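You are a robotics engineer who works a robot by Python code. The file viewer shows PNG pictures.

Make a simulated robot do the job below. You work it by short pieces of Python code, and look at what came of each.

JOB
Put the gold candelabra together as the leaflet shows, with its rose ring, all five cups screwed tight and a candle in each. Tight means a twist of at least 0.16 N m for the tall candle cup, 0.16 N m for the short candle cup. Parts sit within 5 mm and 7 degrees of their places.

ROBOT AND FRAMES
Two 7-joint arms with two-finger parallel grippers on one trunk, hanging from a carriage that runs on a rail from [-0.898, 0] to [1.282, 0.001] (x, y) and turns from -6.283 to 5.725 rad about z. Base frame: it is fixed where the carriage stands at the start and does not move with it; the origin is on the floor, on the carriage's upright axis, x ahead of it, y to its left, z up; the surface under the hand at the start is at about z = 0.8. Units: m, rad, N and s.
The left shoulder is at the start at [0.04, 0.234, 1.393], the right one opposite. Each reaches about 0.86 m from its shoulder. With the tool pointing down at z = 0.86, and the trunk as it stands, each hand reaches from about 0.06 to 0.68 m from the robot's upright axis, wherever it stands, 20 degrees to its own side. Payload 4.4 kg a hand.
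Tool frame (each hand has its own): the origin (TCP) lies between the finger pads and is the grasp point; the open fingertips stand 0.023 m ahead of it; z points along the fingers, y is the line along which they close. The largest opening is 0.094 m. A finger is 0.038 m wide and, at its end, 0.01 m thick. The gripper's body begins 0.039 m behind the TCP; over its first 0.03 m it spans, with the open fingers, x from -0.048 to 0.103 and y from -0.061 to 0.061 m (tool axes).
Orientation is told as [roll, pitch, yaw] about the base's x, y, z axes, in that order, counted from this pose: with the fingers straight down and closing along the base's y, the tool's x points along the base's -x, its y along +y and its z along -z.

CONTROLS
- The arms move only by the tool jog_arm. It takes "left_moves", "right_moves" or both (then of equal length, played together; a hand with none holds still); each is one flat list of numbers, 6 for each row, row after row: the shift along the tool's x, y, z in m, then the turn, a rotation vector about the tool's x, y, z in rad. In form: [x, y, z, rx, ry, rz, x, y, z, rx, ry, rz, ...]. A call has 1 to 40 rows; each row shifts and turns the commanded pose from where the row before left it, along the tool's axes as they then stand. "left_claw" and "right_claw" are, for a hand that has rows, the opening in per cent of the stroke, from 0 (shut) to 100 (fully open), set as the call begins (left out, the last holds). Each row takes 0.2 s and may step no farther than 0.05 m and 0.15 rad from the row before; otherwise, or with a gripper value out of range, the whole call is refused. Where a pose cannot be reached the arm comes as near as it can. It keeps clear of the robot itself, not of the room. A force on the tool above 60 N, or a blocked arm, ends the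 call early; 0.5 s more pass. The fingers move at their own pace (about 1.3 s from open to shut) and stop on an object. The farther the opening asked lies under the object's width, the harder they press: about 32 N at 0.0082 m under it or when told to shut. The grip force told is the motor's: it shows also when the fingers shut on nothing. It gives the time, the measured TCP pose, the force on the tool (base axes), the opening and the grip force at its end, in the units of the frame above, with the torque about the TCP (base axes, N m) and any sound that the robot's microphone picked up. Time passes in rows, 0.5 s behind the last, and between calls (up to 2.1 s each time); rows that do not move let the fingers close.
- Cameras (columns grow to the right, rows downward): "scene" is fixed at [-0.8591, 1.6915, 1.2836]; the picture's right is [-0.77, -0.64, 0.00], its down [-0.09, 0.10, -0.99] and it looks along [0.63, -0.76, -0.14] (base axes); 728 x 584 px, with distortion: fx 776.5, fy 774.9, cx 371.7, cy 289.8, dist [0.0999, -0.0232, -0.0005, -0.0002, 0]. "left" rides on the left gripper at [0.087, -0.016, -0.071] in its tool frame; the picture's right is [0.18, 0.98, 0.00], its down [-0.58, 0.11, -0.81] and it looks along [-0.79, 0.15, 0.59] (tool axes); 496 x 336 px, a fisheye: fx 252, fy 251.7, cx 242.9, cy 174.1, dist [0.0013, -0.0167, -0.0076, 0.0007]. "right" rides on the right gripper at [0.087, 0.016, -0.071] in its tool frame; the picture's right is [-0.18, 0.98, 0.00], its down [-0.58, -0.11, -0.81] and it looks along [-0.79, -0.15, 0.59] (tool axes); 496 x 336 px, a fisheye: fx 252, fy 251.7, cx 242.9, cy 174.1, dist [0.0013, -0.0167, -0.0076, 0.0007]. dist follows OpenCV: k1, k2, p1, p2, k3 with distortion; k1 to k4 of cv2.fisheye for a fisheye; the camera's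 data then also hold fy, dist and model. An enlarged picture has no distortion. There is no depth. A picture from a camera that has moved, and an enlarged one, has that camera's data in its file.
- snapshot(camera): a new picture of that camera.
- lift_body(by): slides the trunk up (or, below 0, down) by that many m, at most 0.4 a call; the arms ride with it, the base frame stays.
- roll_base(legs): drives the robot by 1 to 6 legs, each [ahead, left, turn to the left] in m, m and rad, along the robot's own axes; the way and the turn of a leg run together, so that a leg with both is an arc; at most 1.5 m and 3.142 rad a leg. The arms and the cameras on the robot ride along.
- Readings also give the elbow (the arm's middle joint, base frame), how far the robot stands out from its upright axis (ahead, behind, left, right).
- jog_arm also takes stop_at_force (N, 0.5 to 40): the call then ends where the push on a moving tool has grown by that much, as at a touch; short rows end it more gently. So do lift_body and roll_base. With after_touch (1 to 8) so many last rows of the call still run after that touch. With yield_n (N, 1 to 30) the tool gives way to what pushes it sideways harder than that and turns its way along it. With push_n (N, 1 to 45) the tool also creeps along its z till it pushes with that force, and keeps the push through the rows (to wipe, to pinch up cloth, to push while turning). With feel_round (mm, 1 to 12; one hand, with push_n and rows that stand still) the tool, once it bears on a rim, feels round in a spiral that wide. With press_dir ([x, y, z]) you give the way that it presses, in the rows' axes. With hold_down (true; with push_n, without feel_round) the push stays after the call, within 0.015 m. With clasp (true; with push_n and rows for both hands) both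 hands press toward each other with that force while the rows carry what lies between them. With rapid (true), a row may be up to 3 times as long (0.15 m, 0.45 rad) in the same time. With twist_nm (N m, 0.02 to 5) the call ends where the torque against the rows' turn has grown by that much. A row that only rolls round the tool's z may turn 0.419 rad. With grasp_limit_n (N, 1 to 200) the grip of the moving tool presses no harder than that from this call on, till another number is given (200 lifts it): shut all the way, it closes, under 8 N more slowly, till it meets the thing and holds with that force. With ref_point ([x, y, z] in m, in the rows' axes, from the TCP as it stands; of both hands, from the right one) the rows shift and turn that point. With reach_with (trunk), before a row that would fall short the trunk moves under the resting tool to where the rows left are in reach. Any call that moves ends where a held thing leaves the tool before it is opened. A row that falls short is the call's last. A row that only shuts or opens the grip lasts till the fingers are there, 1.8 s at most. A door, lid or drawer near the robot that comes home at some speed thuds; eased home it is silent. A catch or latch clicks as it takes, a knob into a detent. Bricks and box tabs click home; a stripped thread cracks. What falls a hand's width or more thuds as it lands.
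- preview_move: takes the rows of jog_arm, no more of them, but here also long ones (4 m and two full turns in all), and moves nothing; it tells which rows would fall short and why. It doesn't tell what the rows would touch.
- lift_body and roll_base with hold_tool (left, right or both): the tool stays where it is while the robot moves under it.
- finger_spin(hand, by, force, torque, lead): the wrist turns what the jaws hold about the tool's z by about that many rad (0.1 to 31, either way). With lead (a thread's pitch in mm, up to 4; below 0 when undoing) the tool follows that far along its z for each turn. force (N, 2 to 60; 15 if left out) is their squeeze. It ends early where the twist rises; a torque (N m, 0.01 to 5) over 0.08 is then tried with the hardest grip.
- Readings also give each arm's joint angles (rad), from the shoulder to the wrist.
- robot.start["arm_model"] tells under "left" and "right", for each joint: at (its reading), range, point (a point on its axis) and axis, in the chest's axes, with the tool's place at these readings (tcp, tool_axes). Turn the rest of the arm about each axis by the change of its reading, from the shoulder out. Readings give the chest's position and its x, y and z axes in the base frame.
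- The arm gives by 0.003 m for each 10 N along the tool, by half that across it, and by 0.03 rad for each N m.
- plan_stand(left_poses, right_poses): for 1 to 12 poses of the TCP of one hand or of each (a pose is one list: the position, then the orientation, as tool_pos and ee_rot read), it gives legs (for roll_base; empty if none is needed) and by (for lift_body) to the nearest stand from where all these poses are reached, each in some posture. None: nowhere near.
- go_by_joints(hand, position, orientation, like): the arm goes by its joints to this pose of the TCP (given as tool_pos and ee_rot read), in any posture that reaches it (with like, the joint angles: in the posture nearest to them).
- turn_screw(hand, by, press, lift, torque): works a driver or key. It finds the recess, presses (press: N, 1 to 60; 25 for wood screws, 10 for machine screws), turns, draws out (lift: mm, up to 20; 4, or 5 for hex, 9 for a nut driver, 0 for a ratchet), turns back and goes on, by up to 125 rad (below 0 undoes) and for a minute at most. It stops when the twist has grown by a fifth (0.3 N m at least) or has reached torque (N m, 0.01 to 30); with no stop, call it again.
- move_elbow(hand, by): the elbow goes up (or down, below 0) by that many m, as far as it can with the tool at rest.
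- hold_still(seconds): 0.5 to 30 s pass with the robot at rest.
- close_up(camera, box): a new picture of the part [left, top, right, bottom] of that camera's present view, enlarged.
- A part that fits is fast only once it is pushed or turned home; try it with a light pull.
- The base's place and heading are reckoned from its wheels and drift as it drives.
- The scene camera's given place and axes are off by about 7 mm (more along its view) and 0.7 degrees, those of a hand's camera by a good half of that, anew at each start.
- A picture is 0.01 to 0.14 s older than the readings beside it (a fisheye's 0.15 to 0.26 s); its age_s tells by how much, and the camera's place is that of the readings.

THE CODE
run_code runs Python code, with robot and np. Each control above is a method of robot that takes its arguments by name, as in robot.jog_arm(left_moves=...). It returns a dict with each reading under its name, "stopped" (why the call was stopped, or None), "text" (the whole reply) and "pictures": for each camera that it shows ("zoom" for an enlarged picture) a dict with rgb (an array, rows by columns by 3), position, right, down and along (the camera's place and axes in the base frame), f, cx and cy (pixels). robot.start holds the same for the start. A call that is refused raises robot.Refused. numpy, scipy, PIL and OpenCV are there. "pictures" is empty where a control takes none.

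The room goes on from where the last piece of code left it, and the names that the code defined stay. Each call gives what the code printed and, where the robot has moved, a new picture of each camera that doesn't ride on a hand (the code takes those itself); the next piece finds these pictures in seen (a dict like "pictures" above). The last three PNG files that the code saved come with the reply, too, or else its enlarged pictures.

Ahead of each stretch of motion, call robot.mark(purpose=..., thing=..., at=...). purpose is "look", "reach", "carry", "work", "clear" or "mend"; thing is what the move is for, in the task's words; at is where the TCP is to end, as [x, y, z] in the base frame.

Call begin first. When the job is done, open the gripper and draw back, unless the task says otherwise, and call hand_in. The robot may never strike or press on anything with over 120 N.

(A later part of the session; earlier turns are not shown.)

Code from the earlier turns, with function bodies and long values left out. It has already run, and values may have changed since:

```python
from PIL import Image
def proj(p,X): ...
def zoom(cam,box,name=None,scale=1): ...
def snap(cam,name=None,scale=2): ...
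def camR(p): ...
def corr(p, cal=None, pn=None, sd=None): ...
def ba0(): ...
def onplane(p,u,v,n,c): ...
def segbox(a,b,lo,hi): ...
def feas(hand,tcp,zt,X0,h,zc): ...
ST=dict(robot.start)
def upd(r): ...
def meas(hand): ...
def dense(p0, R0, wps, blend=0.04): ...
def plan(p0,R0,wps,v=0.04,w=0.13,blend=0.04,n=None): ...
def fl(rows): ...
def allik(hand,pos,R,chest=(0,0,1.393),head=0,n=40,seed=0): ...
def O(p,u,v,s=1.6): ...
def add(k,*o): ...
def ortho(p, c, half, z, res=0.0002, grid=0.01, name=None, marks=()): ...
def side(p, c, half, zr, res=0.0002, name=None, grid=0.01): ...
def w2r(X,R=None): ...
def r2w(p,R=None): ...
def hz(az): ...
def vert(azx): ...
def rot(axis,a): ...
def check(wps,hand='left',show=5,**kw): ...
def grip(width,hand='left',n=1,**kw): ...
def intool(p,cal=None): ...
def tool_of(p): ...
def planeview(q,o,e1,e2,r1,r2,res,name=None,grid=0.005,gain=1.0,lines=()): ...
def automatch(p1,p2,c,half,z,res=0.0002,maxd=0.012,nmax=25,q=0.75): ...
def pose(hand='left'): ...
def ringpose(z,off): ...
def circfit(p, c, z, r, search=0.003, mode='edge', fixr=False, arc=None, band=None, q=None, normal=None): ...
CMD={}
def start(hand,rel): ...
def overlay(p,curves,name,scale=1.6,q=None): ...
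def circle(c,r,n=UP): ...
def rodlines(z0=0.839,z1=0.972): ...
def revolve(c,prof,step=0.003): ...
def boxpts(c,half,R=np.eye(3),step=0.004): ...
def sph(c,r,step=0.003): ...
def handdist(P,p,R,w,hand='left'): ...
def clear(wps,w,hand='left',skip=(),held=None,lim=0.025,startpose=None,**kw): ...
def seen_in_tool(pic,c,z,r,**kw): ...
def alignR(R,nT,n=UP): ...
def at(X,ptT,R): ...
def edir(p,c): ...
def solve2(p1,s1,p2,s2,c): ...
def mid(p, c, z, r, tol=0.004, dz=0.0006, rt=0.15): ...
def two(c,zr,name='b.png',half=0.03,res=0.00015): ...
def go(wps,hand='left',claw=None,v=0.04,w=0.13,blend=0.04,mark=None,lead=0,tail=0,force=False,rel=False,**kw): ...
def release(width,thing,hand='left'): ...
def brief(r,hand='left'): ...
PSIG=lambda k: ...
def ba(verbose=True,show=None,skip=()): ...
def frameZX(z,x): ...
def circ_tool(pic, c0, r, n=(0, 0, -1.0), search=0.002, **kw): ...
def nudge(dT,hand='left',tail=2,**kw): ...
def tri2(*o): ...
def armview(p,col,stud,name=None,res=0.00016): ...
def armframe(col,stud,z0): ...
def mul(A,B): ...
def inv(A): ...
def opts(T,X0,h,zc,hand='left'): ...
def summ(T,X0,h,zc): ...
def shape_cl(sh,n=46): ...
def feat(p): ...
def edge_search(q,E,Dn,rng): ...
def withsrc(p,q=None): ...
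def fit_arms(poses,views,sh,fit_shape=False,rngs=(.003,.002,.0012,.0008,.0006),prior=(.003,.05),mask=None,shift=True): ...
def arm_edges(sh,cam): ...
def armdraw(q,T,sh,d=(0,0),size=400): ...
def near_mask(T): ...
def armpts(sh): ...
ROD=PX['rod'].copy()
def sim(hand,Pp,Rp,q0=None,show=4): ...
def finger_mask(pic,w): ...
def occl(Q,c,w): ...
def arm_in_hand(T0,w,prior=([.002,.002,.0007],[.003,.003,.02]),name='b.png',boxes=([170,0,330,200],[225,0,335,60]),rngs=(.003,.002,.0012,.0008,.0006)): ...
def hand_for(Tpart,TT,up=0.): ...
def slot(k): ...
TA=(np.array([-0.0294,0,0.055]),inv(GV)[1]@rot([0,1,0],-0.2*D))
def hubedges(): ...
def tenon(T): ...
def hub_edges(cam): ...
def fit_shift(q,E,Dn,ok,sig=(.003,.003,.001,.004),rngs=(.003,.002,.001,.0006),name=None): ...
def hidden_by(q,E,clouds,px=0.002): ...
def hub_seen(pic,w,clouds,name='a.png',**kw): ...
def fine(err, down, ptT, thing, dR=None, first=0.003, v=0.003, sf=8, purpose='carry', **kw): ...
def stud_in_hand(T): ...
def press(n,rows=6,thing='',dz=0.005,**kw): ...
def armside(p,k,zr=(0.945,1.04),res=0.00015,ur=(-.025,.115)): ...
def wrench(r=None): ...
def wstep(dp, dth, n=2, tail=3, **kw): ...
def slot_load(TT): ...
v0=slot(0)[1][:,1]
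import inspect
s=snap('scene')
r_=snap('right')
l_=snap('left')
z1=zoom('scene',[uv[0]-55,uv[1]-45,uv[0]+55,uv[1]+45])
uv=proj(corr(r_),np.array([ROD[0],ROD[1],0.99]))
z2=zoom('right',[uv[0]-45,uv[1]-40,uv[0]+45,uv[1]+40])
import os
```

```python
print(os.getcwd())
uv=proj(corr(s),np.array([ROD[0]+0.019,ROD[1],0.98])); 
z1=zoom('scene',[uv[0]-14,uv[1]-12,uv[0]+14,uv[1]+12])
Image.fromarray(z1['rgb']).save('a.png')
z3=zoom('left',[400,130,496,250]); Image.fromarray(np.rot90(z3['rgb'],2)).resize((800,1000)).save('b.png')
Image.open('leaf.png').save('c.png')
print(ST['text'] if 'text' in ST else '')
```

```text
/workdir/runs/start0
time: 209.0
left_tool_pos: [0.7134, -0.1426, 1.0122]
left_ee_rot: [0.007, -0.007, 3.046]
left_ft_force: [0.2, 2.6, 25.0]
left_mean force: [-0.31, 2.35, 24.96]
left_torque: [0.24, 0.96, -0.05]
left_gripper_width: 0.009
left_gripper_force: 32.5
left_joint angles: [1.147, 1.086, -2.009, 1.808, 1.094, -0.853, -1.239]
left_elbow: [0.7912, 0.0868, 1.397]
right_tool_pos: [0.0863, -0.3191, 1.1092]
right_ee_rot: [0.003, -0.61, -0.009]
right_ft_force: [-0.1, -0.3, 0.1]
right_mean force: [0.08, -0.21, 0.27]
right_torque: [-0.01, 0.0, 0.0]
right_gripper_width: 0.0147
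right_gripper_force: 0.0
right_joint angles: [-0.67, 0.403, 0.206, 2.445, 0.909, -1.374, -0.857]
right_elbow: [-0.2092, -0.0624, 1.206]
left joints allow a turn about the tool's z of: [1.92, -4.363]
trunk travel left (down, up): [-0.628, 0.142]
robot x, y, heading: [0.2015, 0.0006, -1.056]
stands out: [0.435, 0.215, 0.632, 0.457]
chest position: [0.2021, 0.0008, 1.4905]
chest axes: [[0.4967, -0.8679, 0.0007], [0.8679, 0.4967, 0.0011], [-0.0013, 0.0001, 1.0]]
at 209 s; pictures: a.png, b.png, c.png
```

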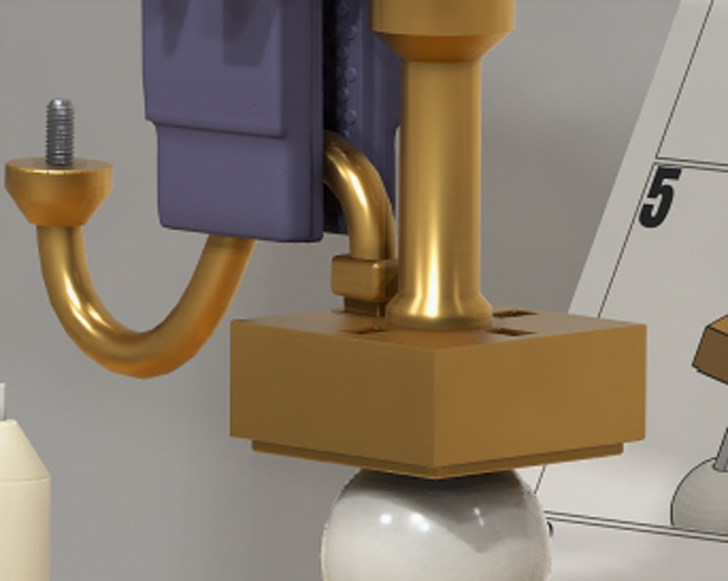

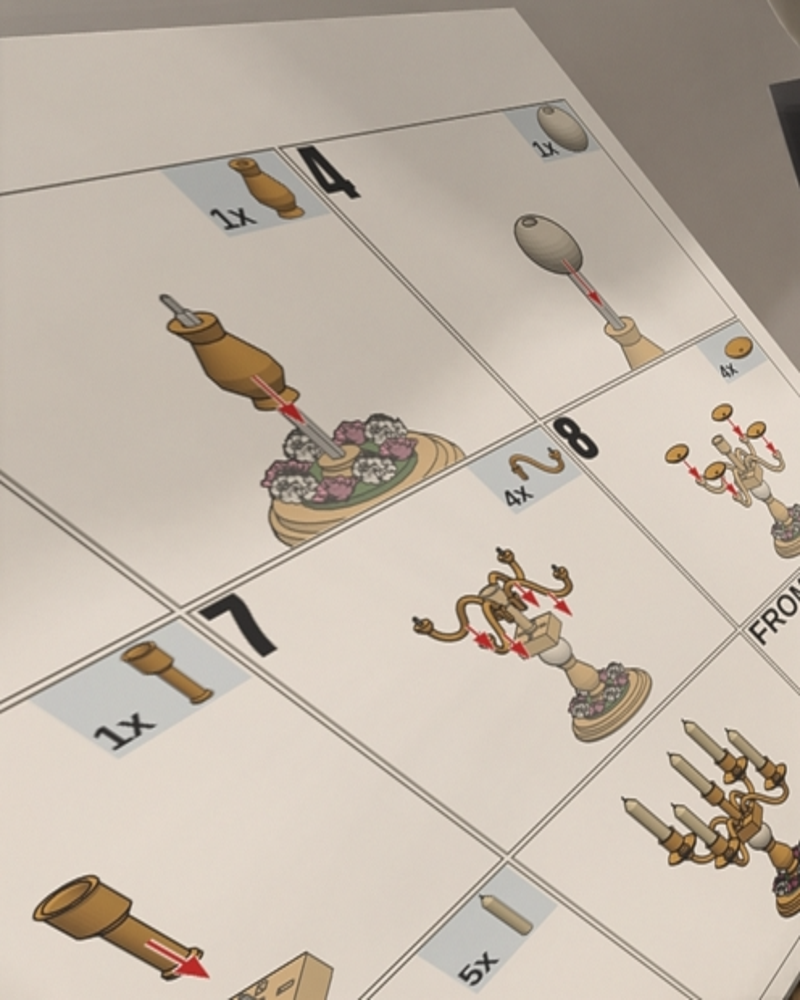

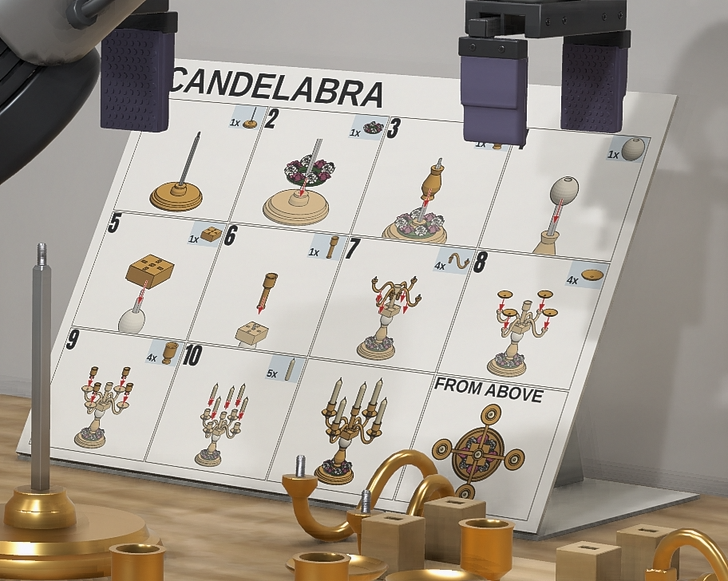

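```python
def jointpic(k=0,cam='scene'):
    s=snap(cam); T=slot(k); uv=proj(corr(s),np.r_[T[0][:2],0.982])
    return zoom(cam,[uv[0]-40,uv[1]-30,uv[0]+40,uv[1]+30])
J0=jointpic()
robot.mark(purpose='work',thing='arm',at=[0.713,-0.1425,1.008])
outs=[J0]
for i in range(2):
    r=wstep(np.array([-0.00013,0.00017,-0.003]),-v0*0.0035,n=2,tail=3)
    F,T=slot_load(TA); print(np.round(F,1),np.round(T,2),r['left_tool_pos'],r['stopped'],[ (k,v) for k,v in r.items() if 'sound' in k or 'hear' in k or 'micro' in k])
    outs.append(jointpic())
    if r['stopped'] or F[2]>40 or F[2]<20: break
print(r['text'][-400:])
Image.fromarray(np.hstack([armside(o,0,zr=(0.965,1.02),res=0.0001,ur=(-.015,.03)) for o in outs])).save('a.png')
Image.fromarray(outs[-1]['rgb']).save('b.png')
```

```text
[-2.4  5.4 34.2] [-0.11 -0.15  0.08] [0.7134, -0.1427, 1.0121] None []
[-2.9  6.4 39.4] [-0.15 -0.32  0.09] [0.7134, -0.1427, 1.012] None []
06, 2.445, 0.909, -1.374, -0.857]
right_elbow: [-0.2092, -0.0624, 1.206]
left joints allow a turn about the tool's z of: [1.92, -4.363]
trunk travel left (down, up): [-0.628, 0.142]
robot x, y, heading: [0.2015, 0.0006, -1.056]
stands out: [0.435, 0.215, 0.632, 0.456]
chest position: [0.2024, 0.0011, 1.4905]
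chest axes: [[0.4967, -0.8679, 0.0006], [0.8679, 0.4967, 0.0016], [-0.0017, -0.0003, 1.0]]
at 211 s; pictures: scene, a.png, b.png
```

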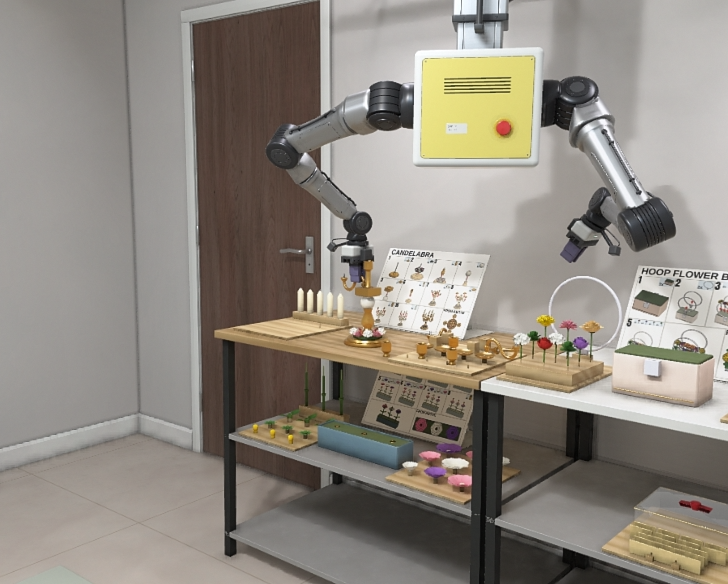

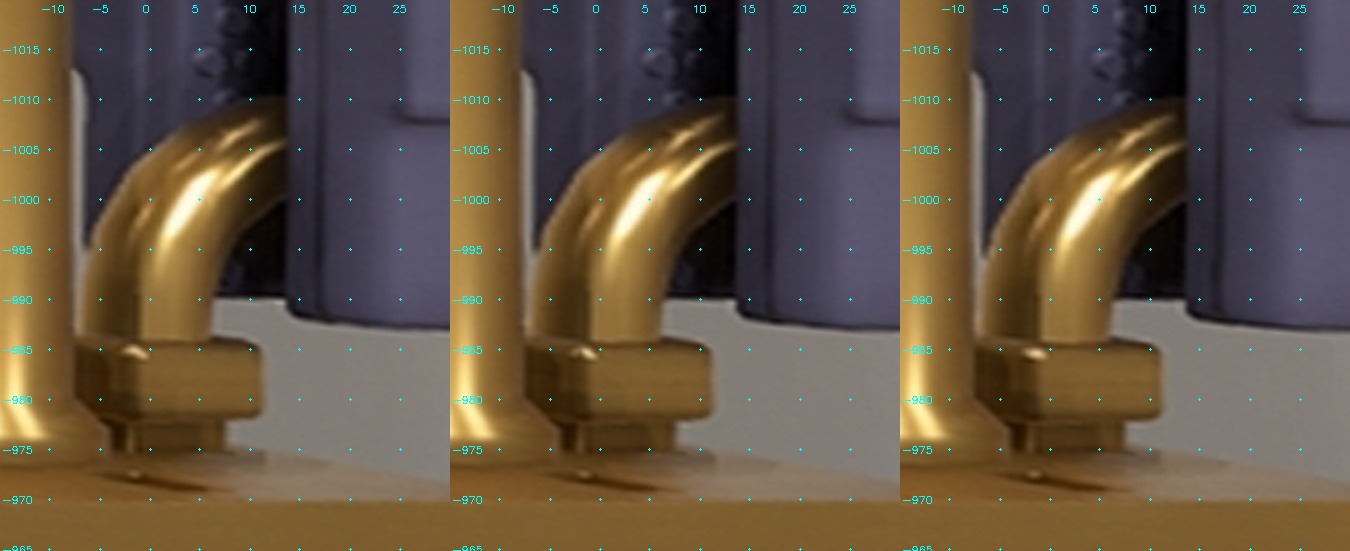

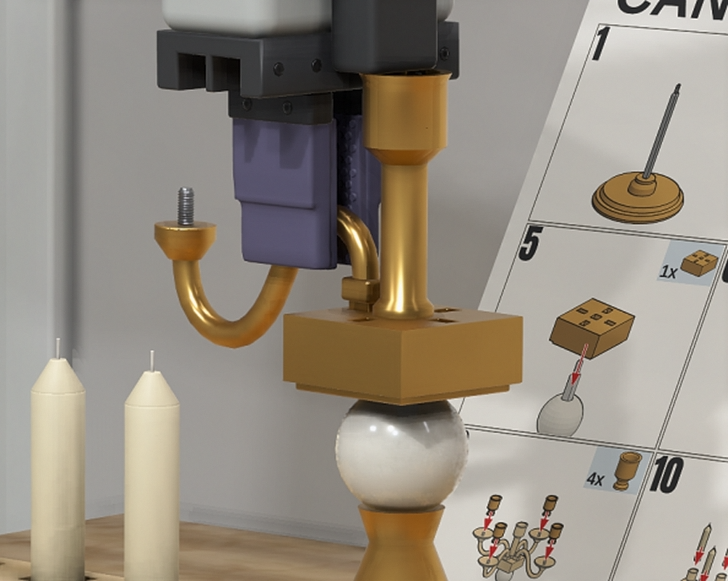

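```python
def toward(Fdes,TT,n=3,tail=3,gain=1.0,gr=0.8):
    F,T=wrench(); R=meas('left')[1]; rr=R@(TT[0]+TT[1]@[0,0,0.010]); Fdes=np.array(Fdes,float)
    dp=gain*np.array([0.00012,0.00012,0.00033])*(F-Fdes); dth=gr*0.026*(T-np.cross(rr,Fdes))
    r=wstep(dp,dth,n=n,tail=tail); F,T=slot_load(TT); print('step',np.round(dp*1000,1),np.round(dth*1000,1),'-> F',np.round(F,1),'T@peg',np.round(T,2),'tcp',r['left_tool_pos'],r['stopped']); return r
print(wrench())
robot.mark(purpose='work',thing='arm',at=[0.713,-0.1425,1.013])
r=toward([0,0,1.],TA,n=4)
Ja=jointpic()
r=toward([0,0,-3.5],TA,n=2)
Jb=jointpic()
Image.fromarray(np.hstack([armside(o,0,zr=(0.965,1.02),res=0.0001,ur=(-.015,.03)) for o in (outs[-1],Ja,Jb)])).save('a.png')
```

```text
(array([-2.91,  6.44, 39.44]), array([ 0.24,  0.98, -0.09]))
step [-0.3  0.8 12.7] [ 4.9 19.8 -1.9] -> F [ 3.7 -2.9  5.1] T@peg [0.23 0.41 0.01] tcp [0.7134, -0.1423, 1.0127] None
step [ 0.4 -0.4  2.9] [ 2.5 10.2  1.9] -> F [ 1.5 -2.6  0.4] T@peg [ 0.05 -0.02 -0.08] tcp [0.7136, -0.1425, 1.0129] None
at 214 s; pictures: scene, a.png
```

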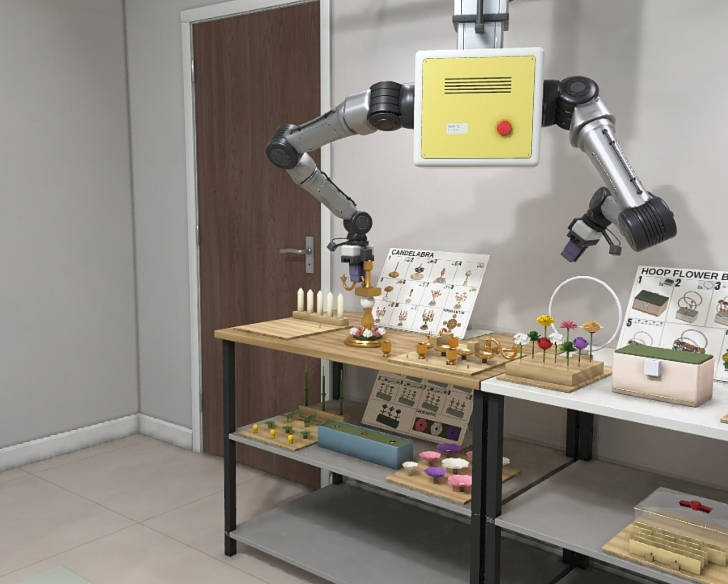

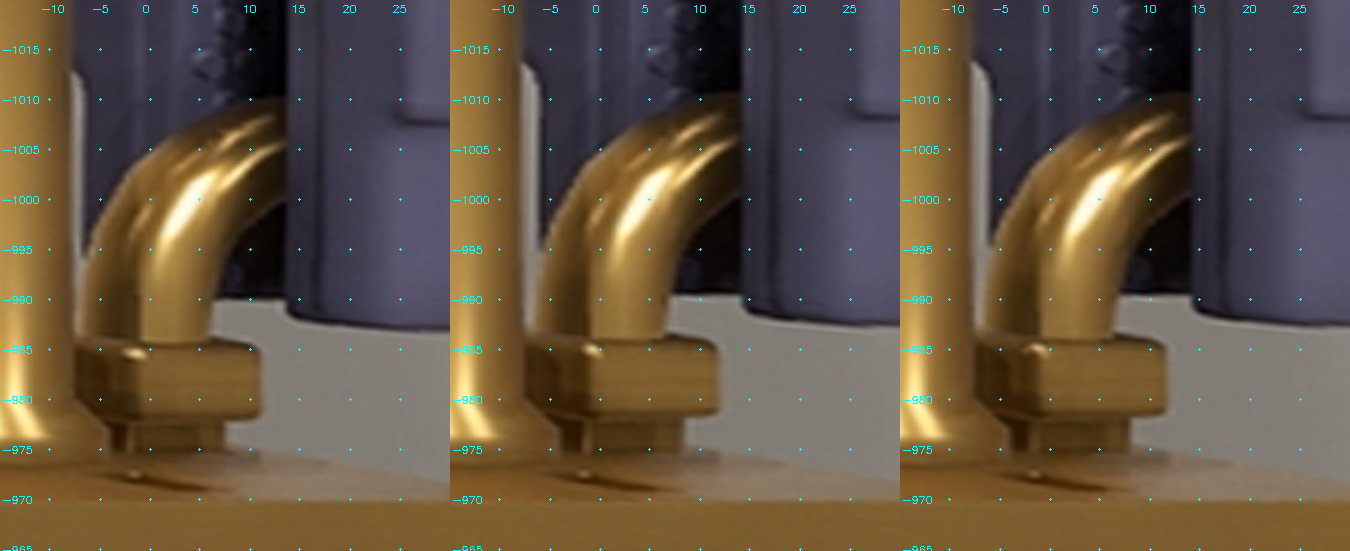

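```python
r=toward([0,0,-4.5],TA,n=2,gain=1.4)
Jc=jointpic()
Image.fromarray(np.hstack([armside(o,0,zr=(0.965,1.02),res=0.0001,ur=(-.015,.03)) for o in (Jb,Jc)])).save('a.png')
```

```text
step [ 0.3 -0.4  2.3] [-1.   1.3 -0.2] -> F [ 1.6 -1.7 -1.9] T@peg [-0.03  0.07 -0.03] tcp [0.7127, -0.1408, 1.0139] None
at 215 s; pictures: scene, a.png
```

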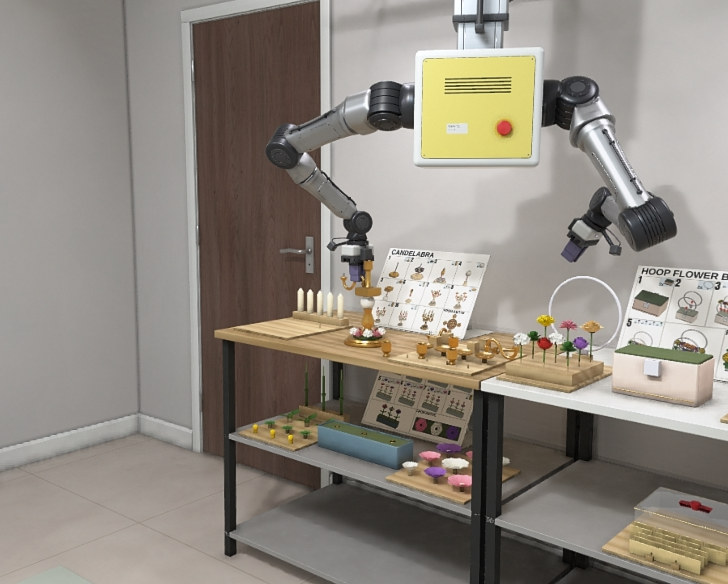

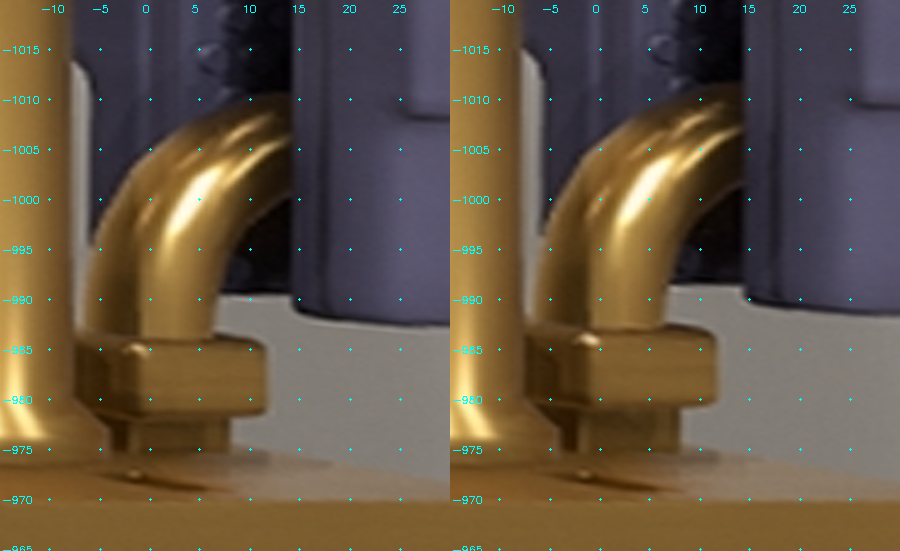

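```python
s=snap('scene'); c=np.r_[ROD[:2],1.06]; uv=proj(corr(s),c)
zs=zoom('scene',[uv[0]-14,uv[1]-12,uv[0]+14,uv[1]+12])
r_=snap('right'); uv=proj(corr(r_),c); zr=zoom('right',[uv[0]-20,uv[1]-20,uv[0]+20,uv[1]+20])
Image.fromarray(np.hstack([side(q,c,0.03,(1.035,1.08),res=0.0001,grid=0.005) for q in (outs[-1],zs)])).save('a.png')
Image.fromarray(np.hstack([side(q,c,0.03,(1.035,1.08),res=0.0001,grid=0.005) for q in (z2,zr)])).save('b.png')
print(pose())
```

```text
(array([ 0.7121, -0.142 ,  1.0136]), array([[ 0.9959, -0.09  , -0.0045],
       [-0.09  , -0.9959, -0.0029],
       [-0.0042,  0.0032, -1.    ]]))
at 215 s; pictures: a.png, b.png
```

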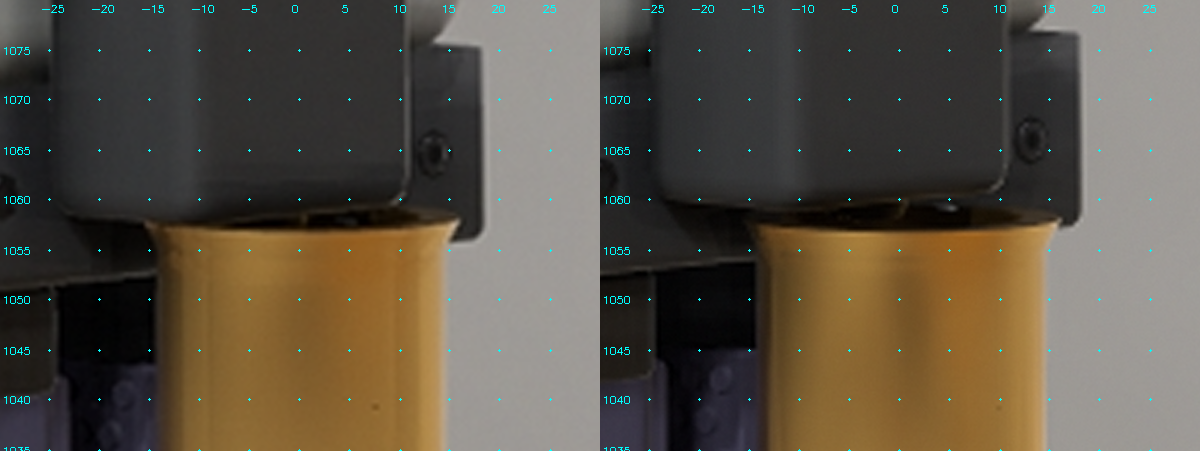

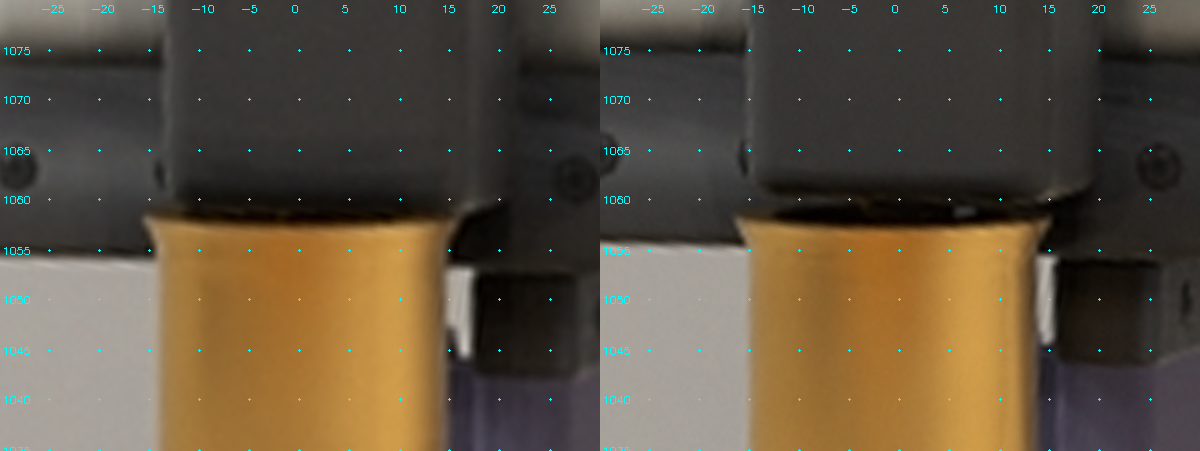

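```python
robot.mark(purpose='mend',thing='arm',at=[0.713,-0.142,1.019])
R=meas('left')[1]; up_=R.T@np.array([0,0,0.002])
r=upd(robot.jog_arm(left_moves=[0.]*18+(list(map(float,up_))+[0.]*3)*2+[0.]*6,left_claw=0.016/0.094*100)); brief(r); CMD['left']=None
Jd=jointpic()
Image.fromarray(np.hstack([armside(o,0,zr=(0.965,1.02),res=0.0001,ur=(-.015,.03)) for o in (Jc,Jd)])).save('a.png')
s=snap('scene'); uv=proj(corr(s),np.array([ROD[0]+0.04,ROD[1],1.0])); z1=zoom('scene',[uv[0]-40,uv[1]-32,uv[0]+40,uv[1]+32]); Image.fromarray(armside(z1,0,zr=(0.945,1.07))).save('b.png')
```

```text
t 216.7 stop:  | p [ 0.7119 -0.14    1.0185] rpy [  0.2  -0.3 174.8] F [-0.3, 0.1, 0.3] T [-0.03, -0.01, 0.02] w 0.0161 0.0 
   q [1.152, 1.101, -2.002, 1.831, 1.087, -0.873, -1.232] elbow [0.7887, 0.0915, 1.4001] chest z 1.4912
at 217 s; pictures: scene, a.png, b.png
```

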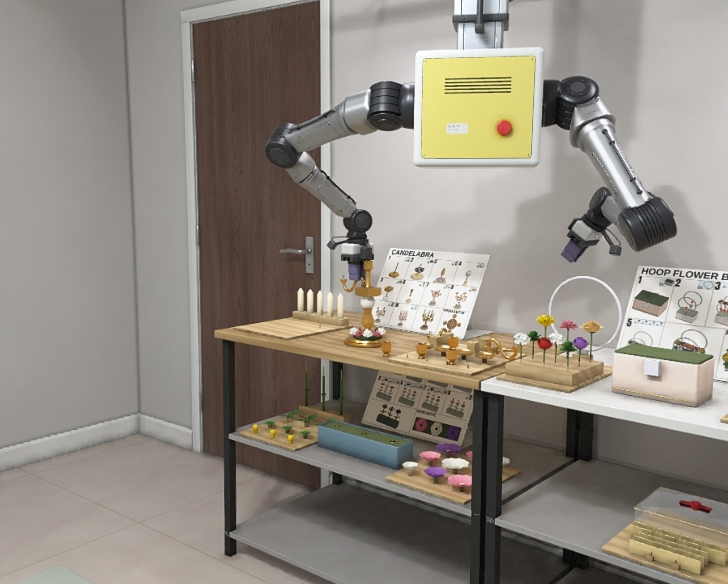

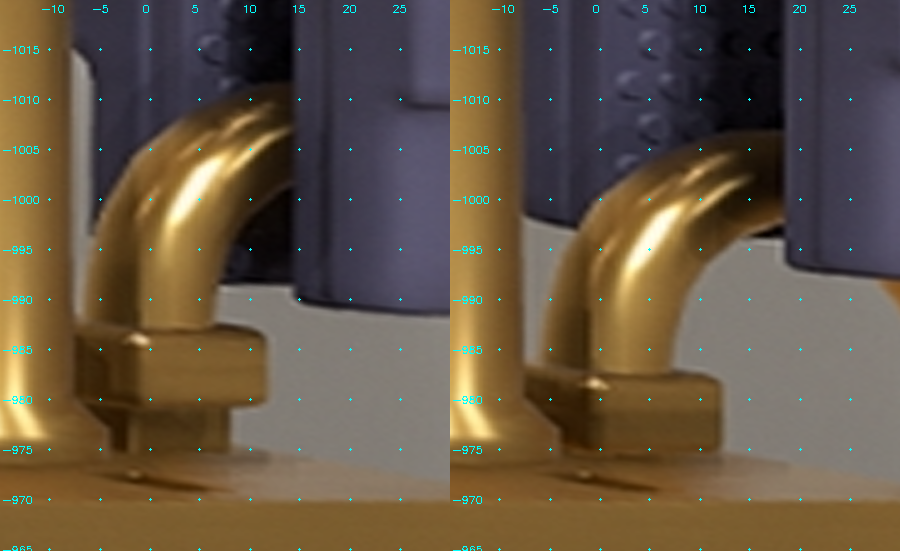

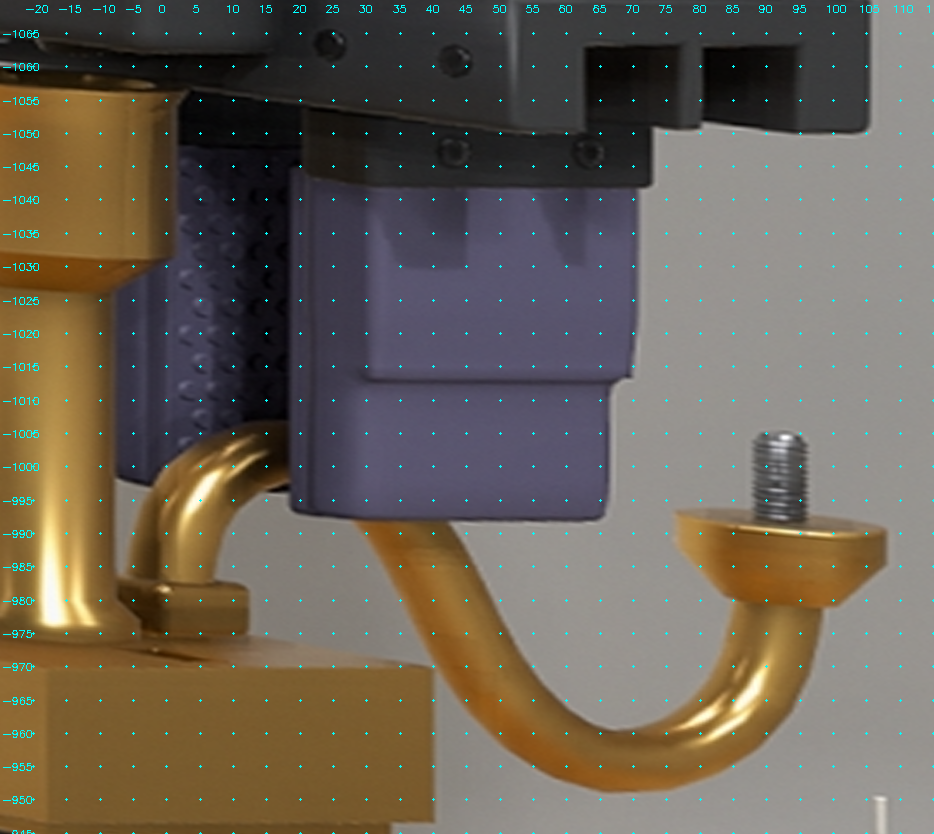

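```python
robot.mark(purpose='work',thing='arm',at=[0.713,-0.142,1.018])
r=grip(0.0,n=1,grasp_limit_n=30)
TA2=(TA[0]+[0,0,0.010],TA[1])
print(wrench())
r=wstep(np.array([0,0,-0.006]),-v0*0.008,n=3,tail=3,stop_at_force=25)
F,T=slot_load(TA2); print(np.round(F,1),np.round(T,2),r['left_tool_pos'],r['stopped'])
Je=jointpic()
r=toward([0,0,-4.0],TA2,n=3,gain=1.25)
Jf=jointpic()
Image.fromarray(np.hstack([armside(o,0,zr=(0.965,1.02),res=0.0001,ur=(-.015,.03)) for o in (Jd,Je,Jf)])).save('a.png')
```

```text
t 217.5 stop:  | p [ 0.7118 -0.1405  1.0187] rpy [  0.3  -0.3 174.8] F [0.3, -1.5, 0.8] T [0.0, -0.01, 0.0] w 0.0086 32.2 
   q [1.154, 1.101, -2.002, 1.831, 1.087, -0.873, -1.232] elbow [0.7887, 0.0915, 1.4001] chest z 1.4912
    {'left_mean force': [0.06, -0.58, 0.13]}
(array([ 0.06, -0.58,  0.13]), array([ 0.  , -0.01,  0.  ]))
[-1.9  0.5 13.5] [-0.01 -0.31  0.04] [0.7113, -0.1407, 1.0184] None
step [-0.3  0.1  7.2] [1.2 6.4 0.6] -> F [-0.4 -3.4 -2.8] T@peg [ 0.05 -0.11 -0.06] tcp [0.7112, -0.1404, 1.0187] None
at 220 s; pictures: scene, a.png
```

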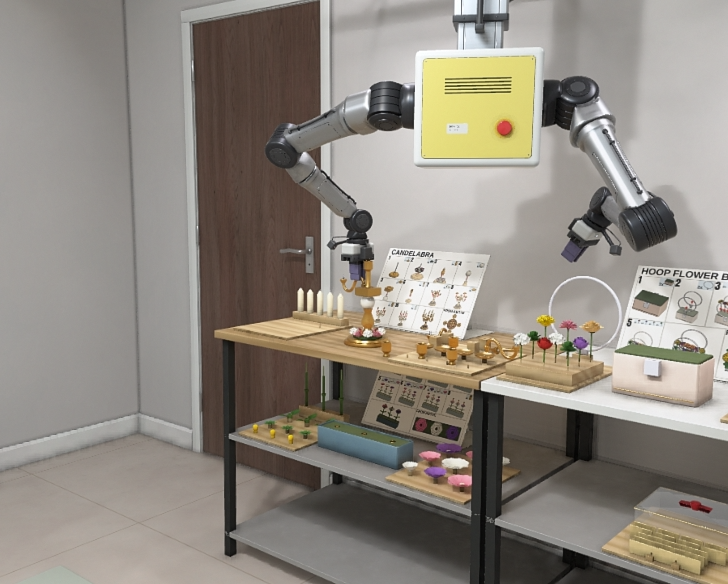

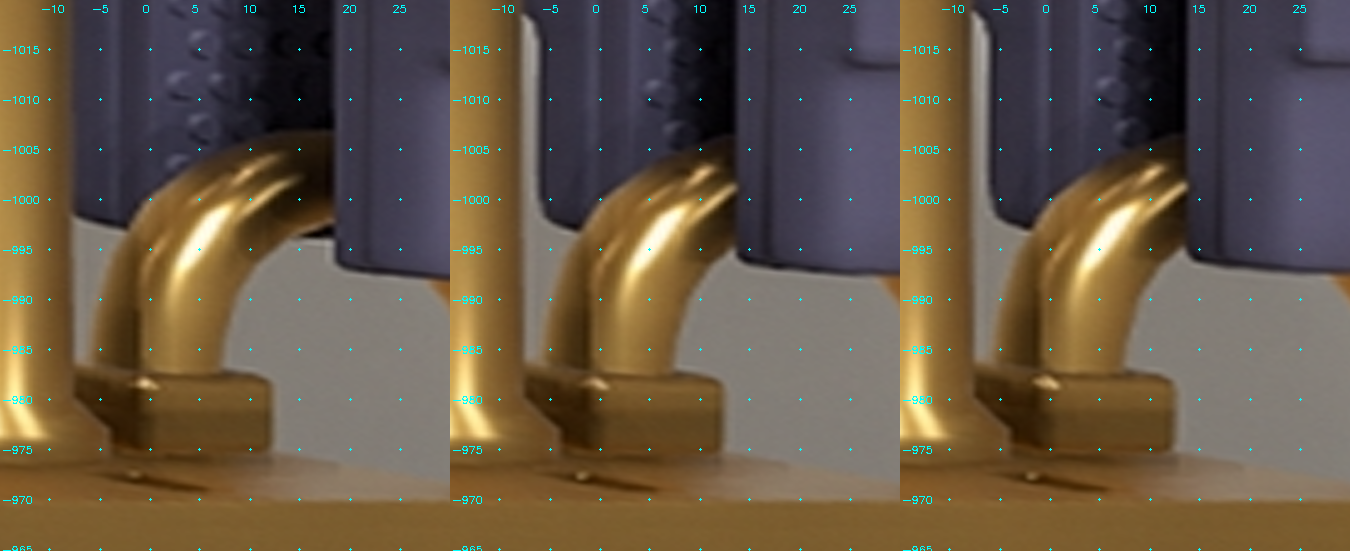

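```python
r=toward([0,0,-6.0],TA2,n=2,gain=1.7)
Jg=jointpic()
Image.fromarray(np.hstack([armside(o,0,zr=(0.965,1.02),res=0.0001,ur=(-.015,.03)) for o in (Jf,Jg)])).save('a.png')
```

```text
step [-0.1 -0.7  1.8] [-2.6  0.1  0.8] -> F [ 0.4 -1.2 -2.7] T@peg [ 0.02  0.   -0.02] tcp [0.7117, -0.1405, 1.0198] None
at 221 s; pictures: scene, a.png
```

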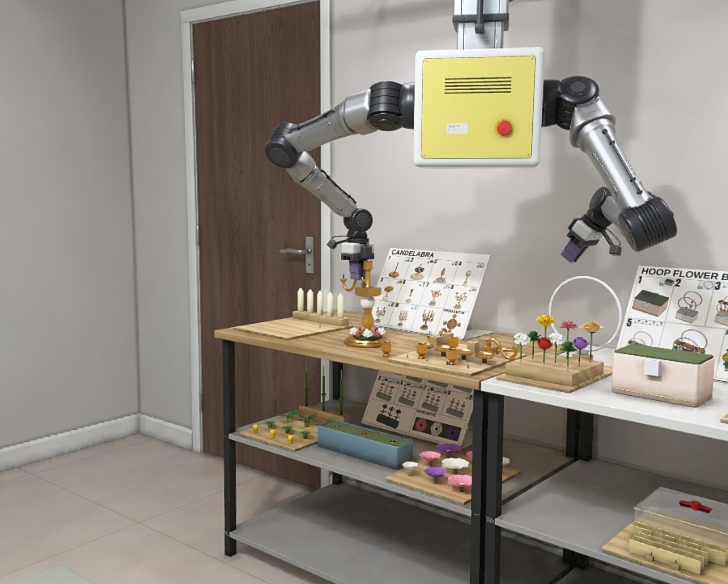

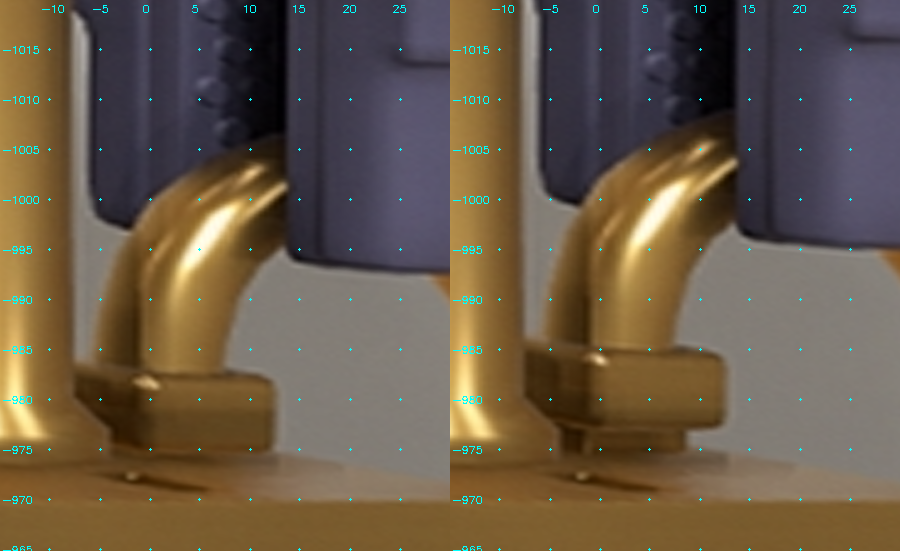

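```python
robot.mark(purpose='work',thing='arm',at=[0.7115,-0.1405,1.017])
r=wstep(np.array([0,0,-0.0155]),-v0*0.024,n=6,tail=3)
F,T=slot_load(TA2); print(np.round(F,1),np.round(T,2),r['left_tool_pos'],r['stopped'], r['text'][-200:])
Jh=jointpic(); s=snap('scene'); c=np.r_[ROD[:2],1.06]; uv=proj(corr(s),c); zs=zoom('scene',[uv[0]-14,uv[1]-12,uv[0]+14,uv[1]+12])
r=wstep(np.array([0,0,0.0150]),v0*0.024,n=4,tail=3)
F,T=slot_load(TA2); print(np.round(F,1),np.round(T,2),r['left_tool_pos'],r['stopped'])
Ji=jointpic()
Image.fromarray(np.hstack([armside(o,0,zr=(0.965,1.02),res=0.0001,ur=(-.015,.03)) for o in (Jg,Jh,Ji)])).save('a.png')
Image.fromarray(side(zs,c,0.03,(1.035,1.08),res=0.0001,grid=0.005)).save('b.png')
```

```text
[-2.3  5.4 26.5] [-0.23 -0.7   0.05] [0.7129, -0.1426, 1.0177] None : [0.2015, 0.0006, -1.056]
stands out: [0.434, 0.215, 0.632, 0.457]
chest position: [0.2017, -0.0001, 1.4906]
chest axes: [[0.4967, -0.8679, 0.0004], [0.8679, 0.4967, 0.0012], [-0.0012, -0.0003, 1.0]]
[ 1.  -0.8 -3.4] [ 0.04 -0.03 -0.02] [0.7124, -0.1404, 1.0192] None
at 225 s; pictures: scene, a.png, b.png
```

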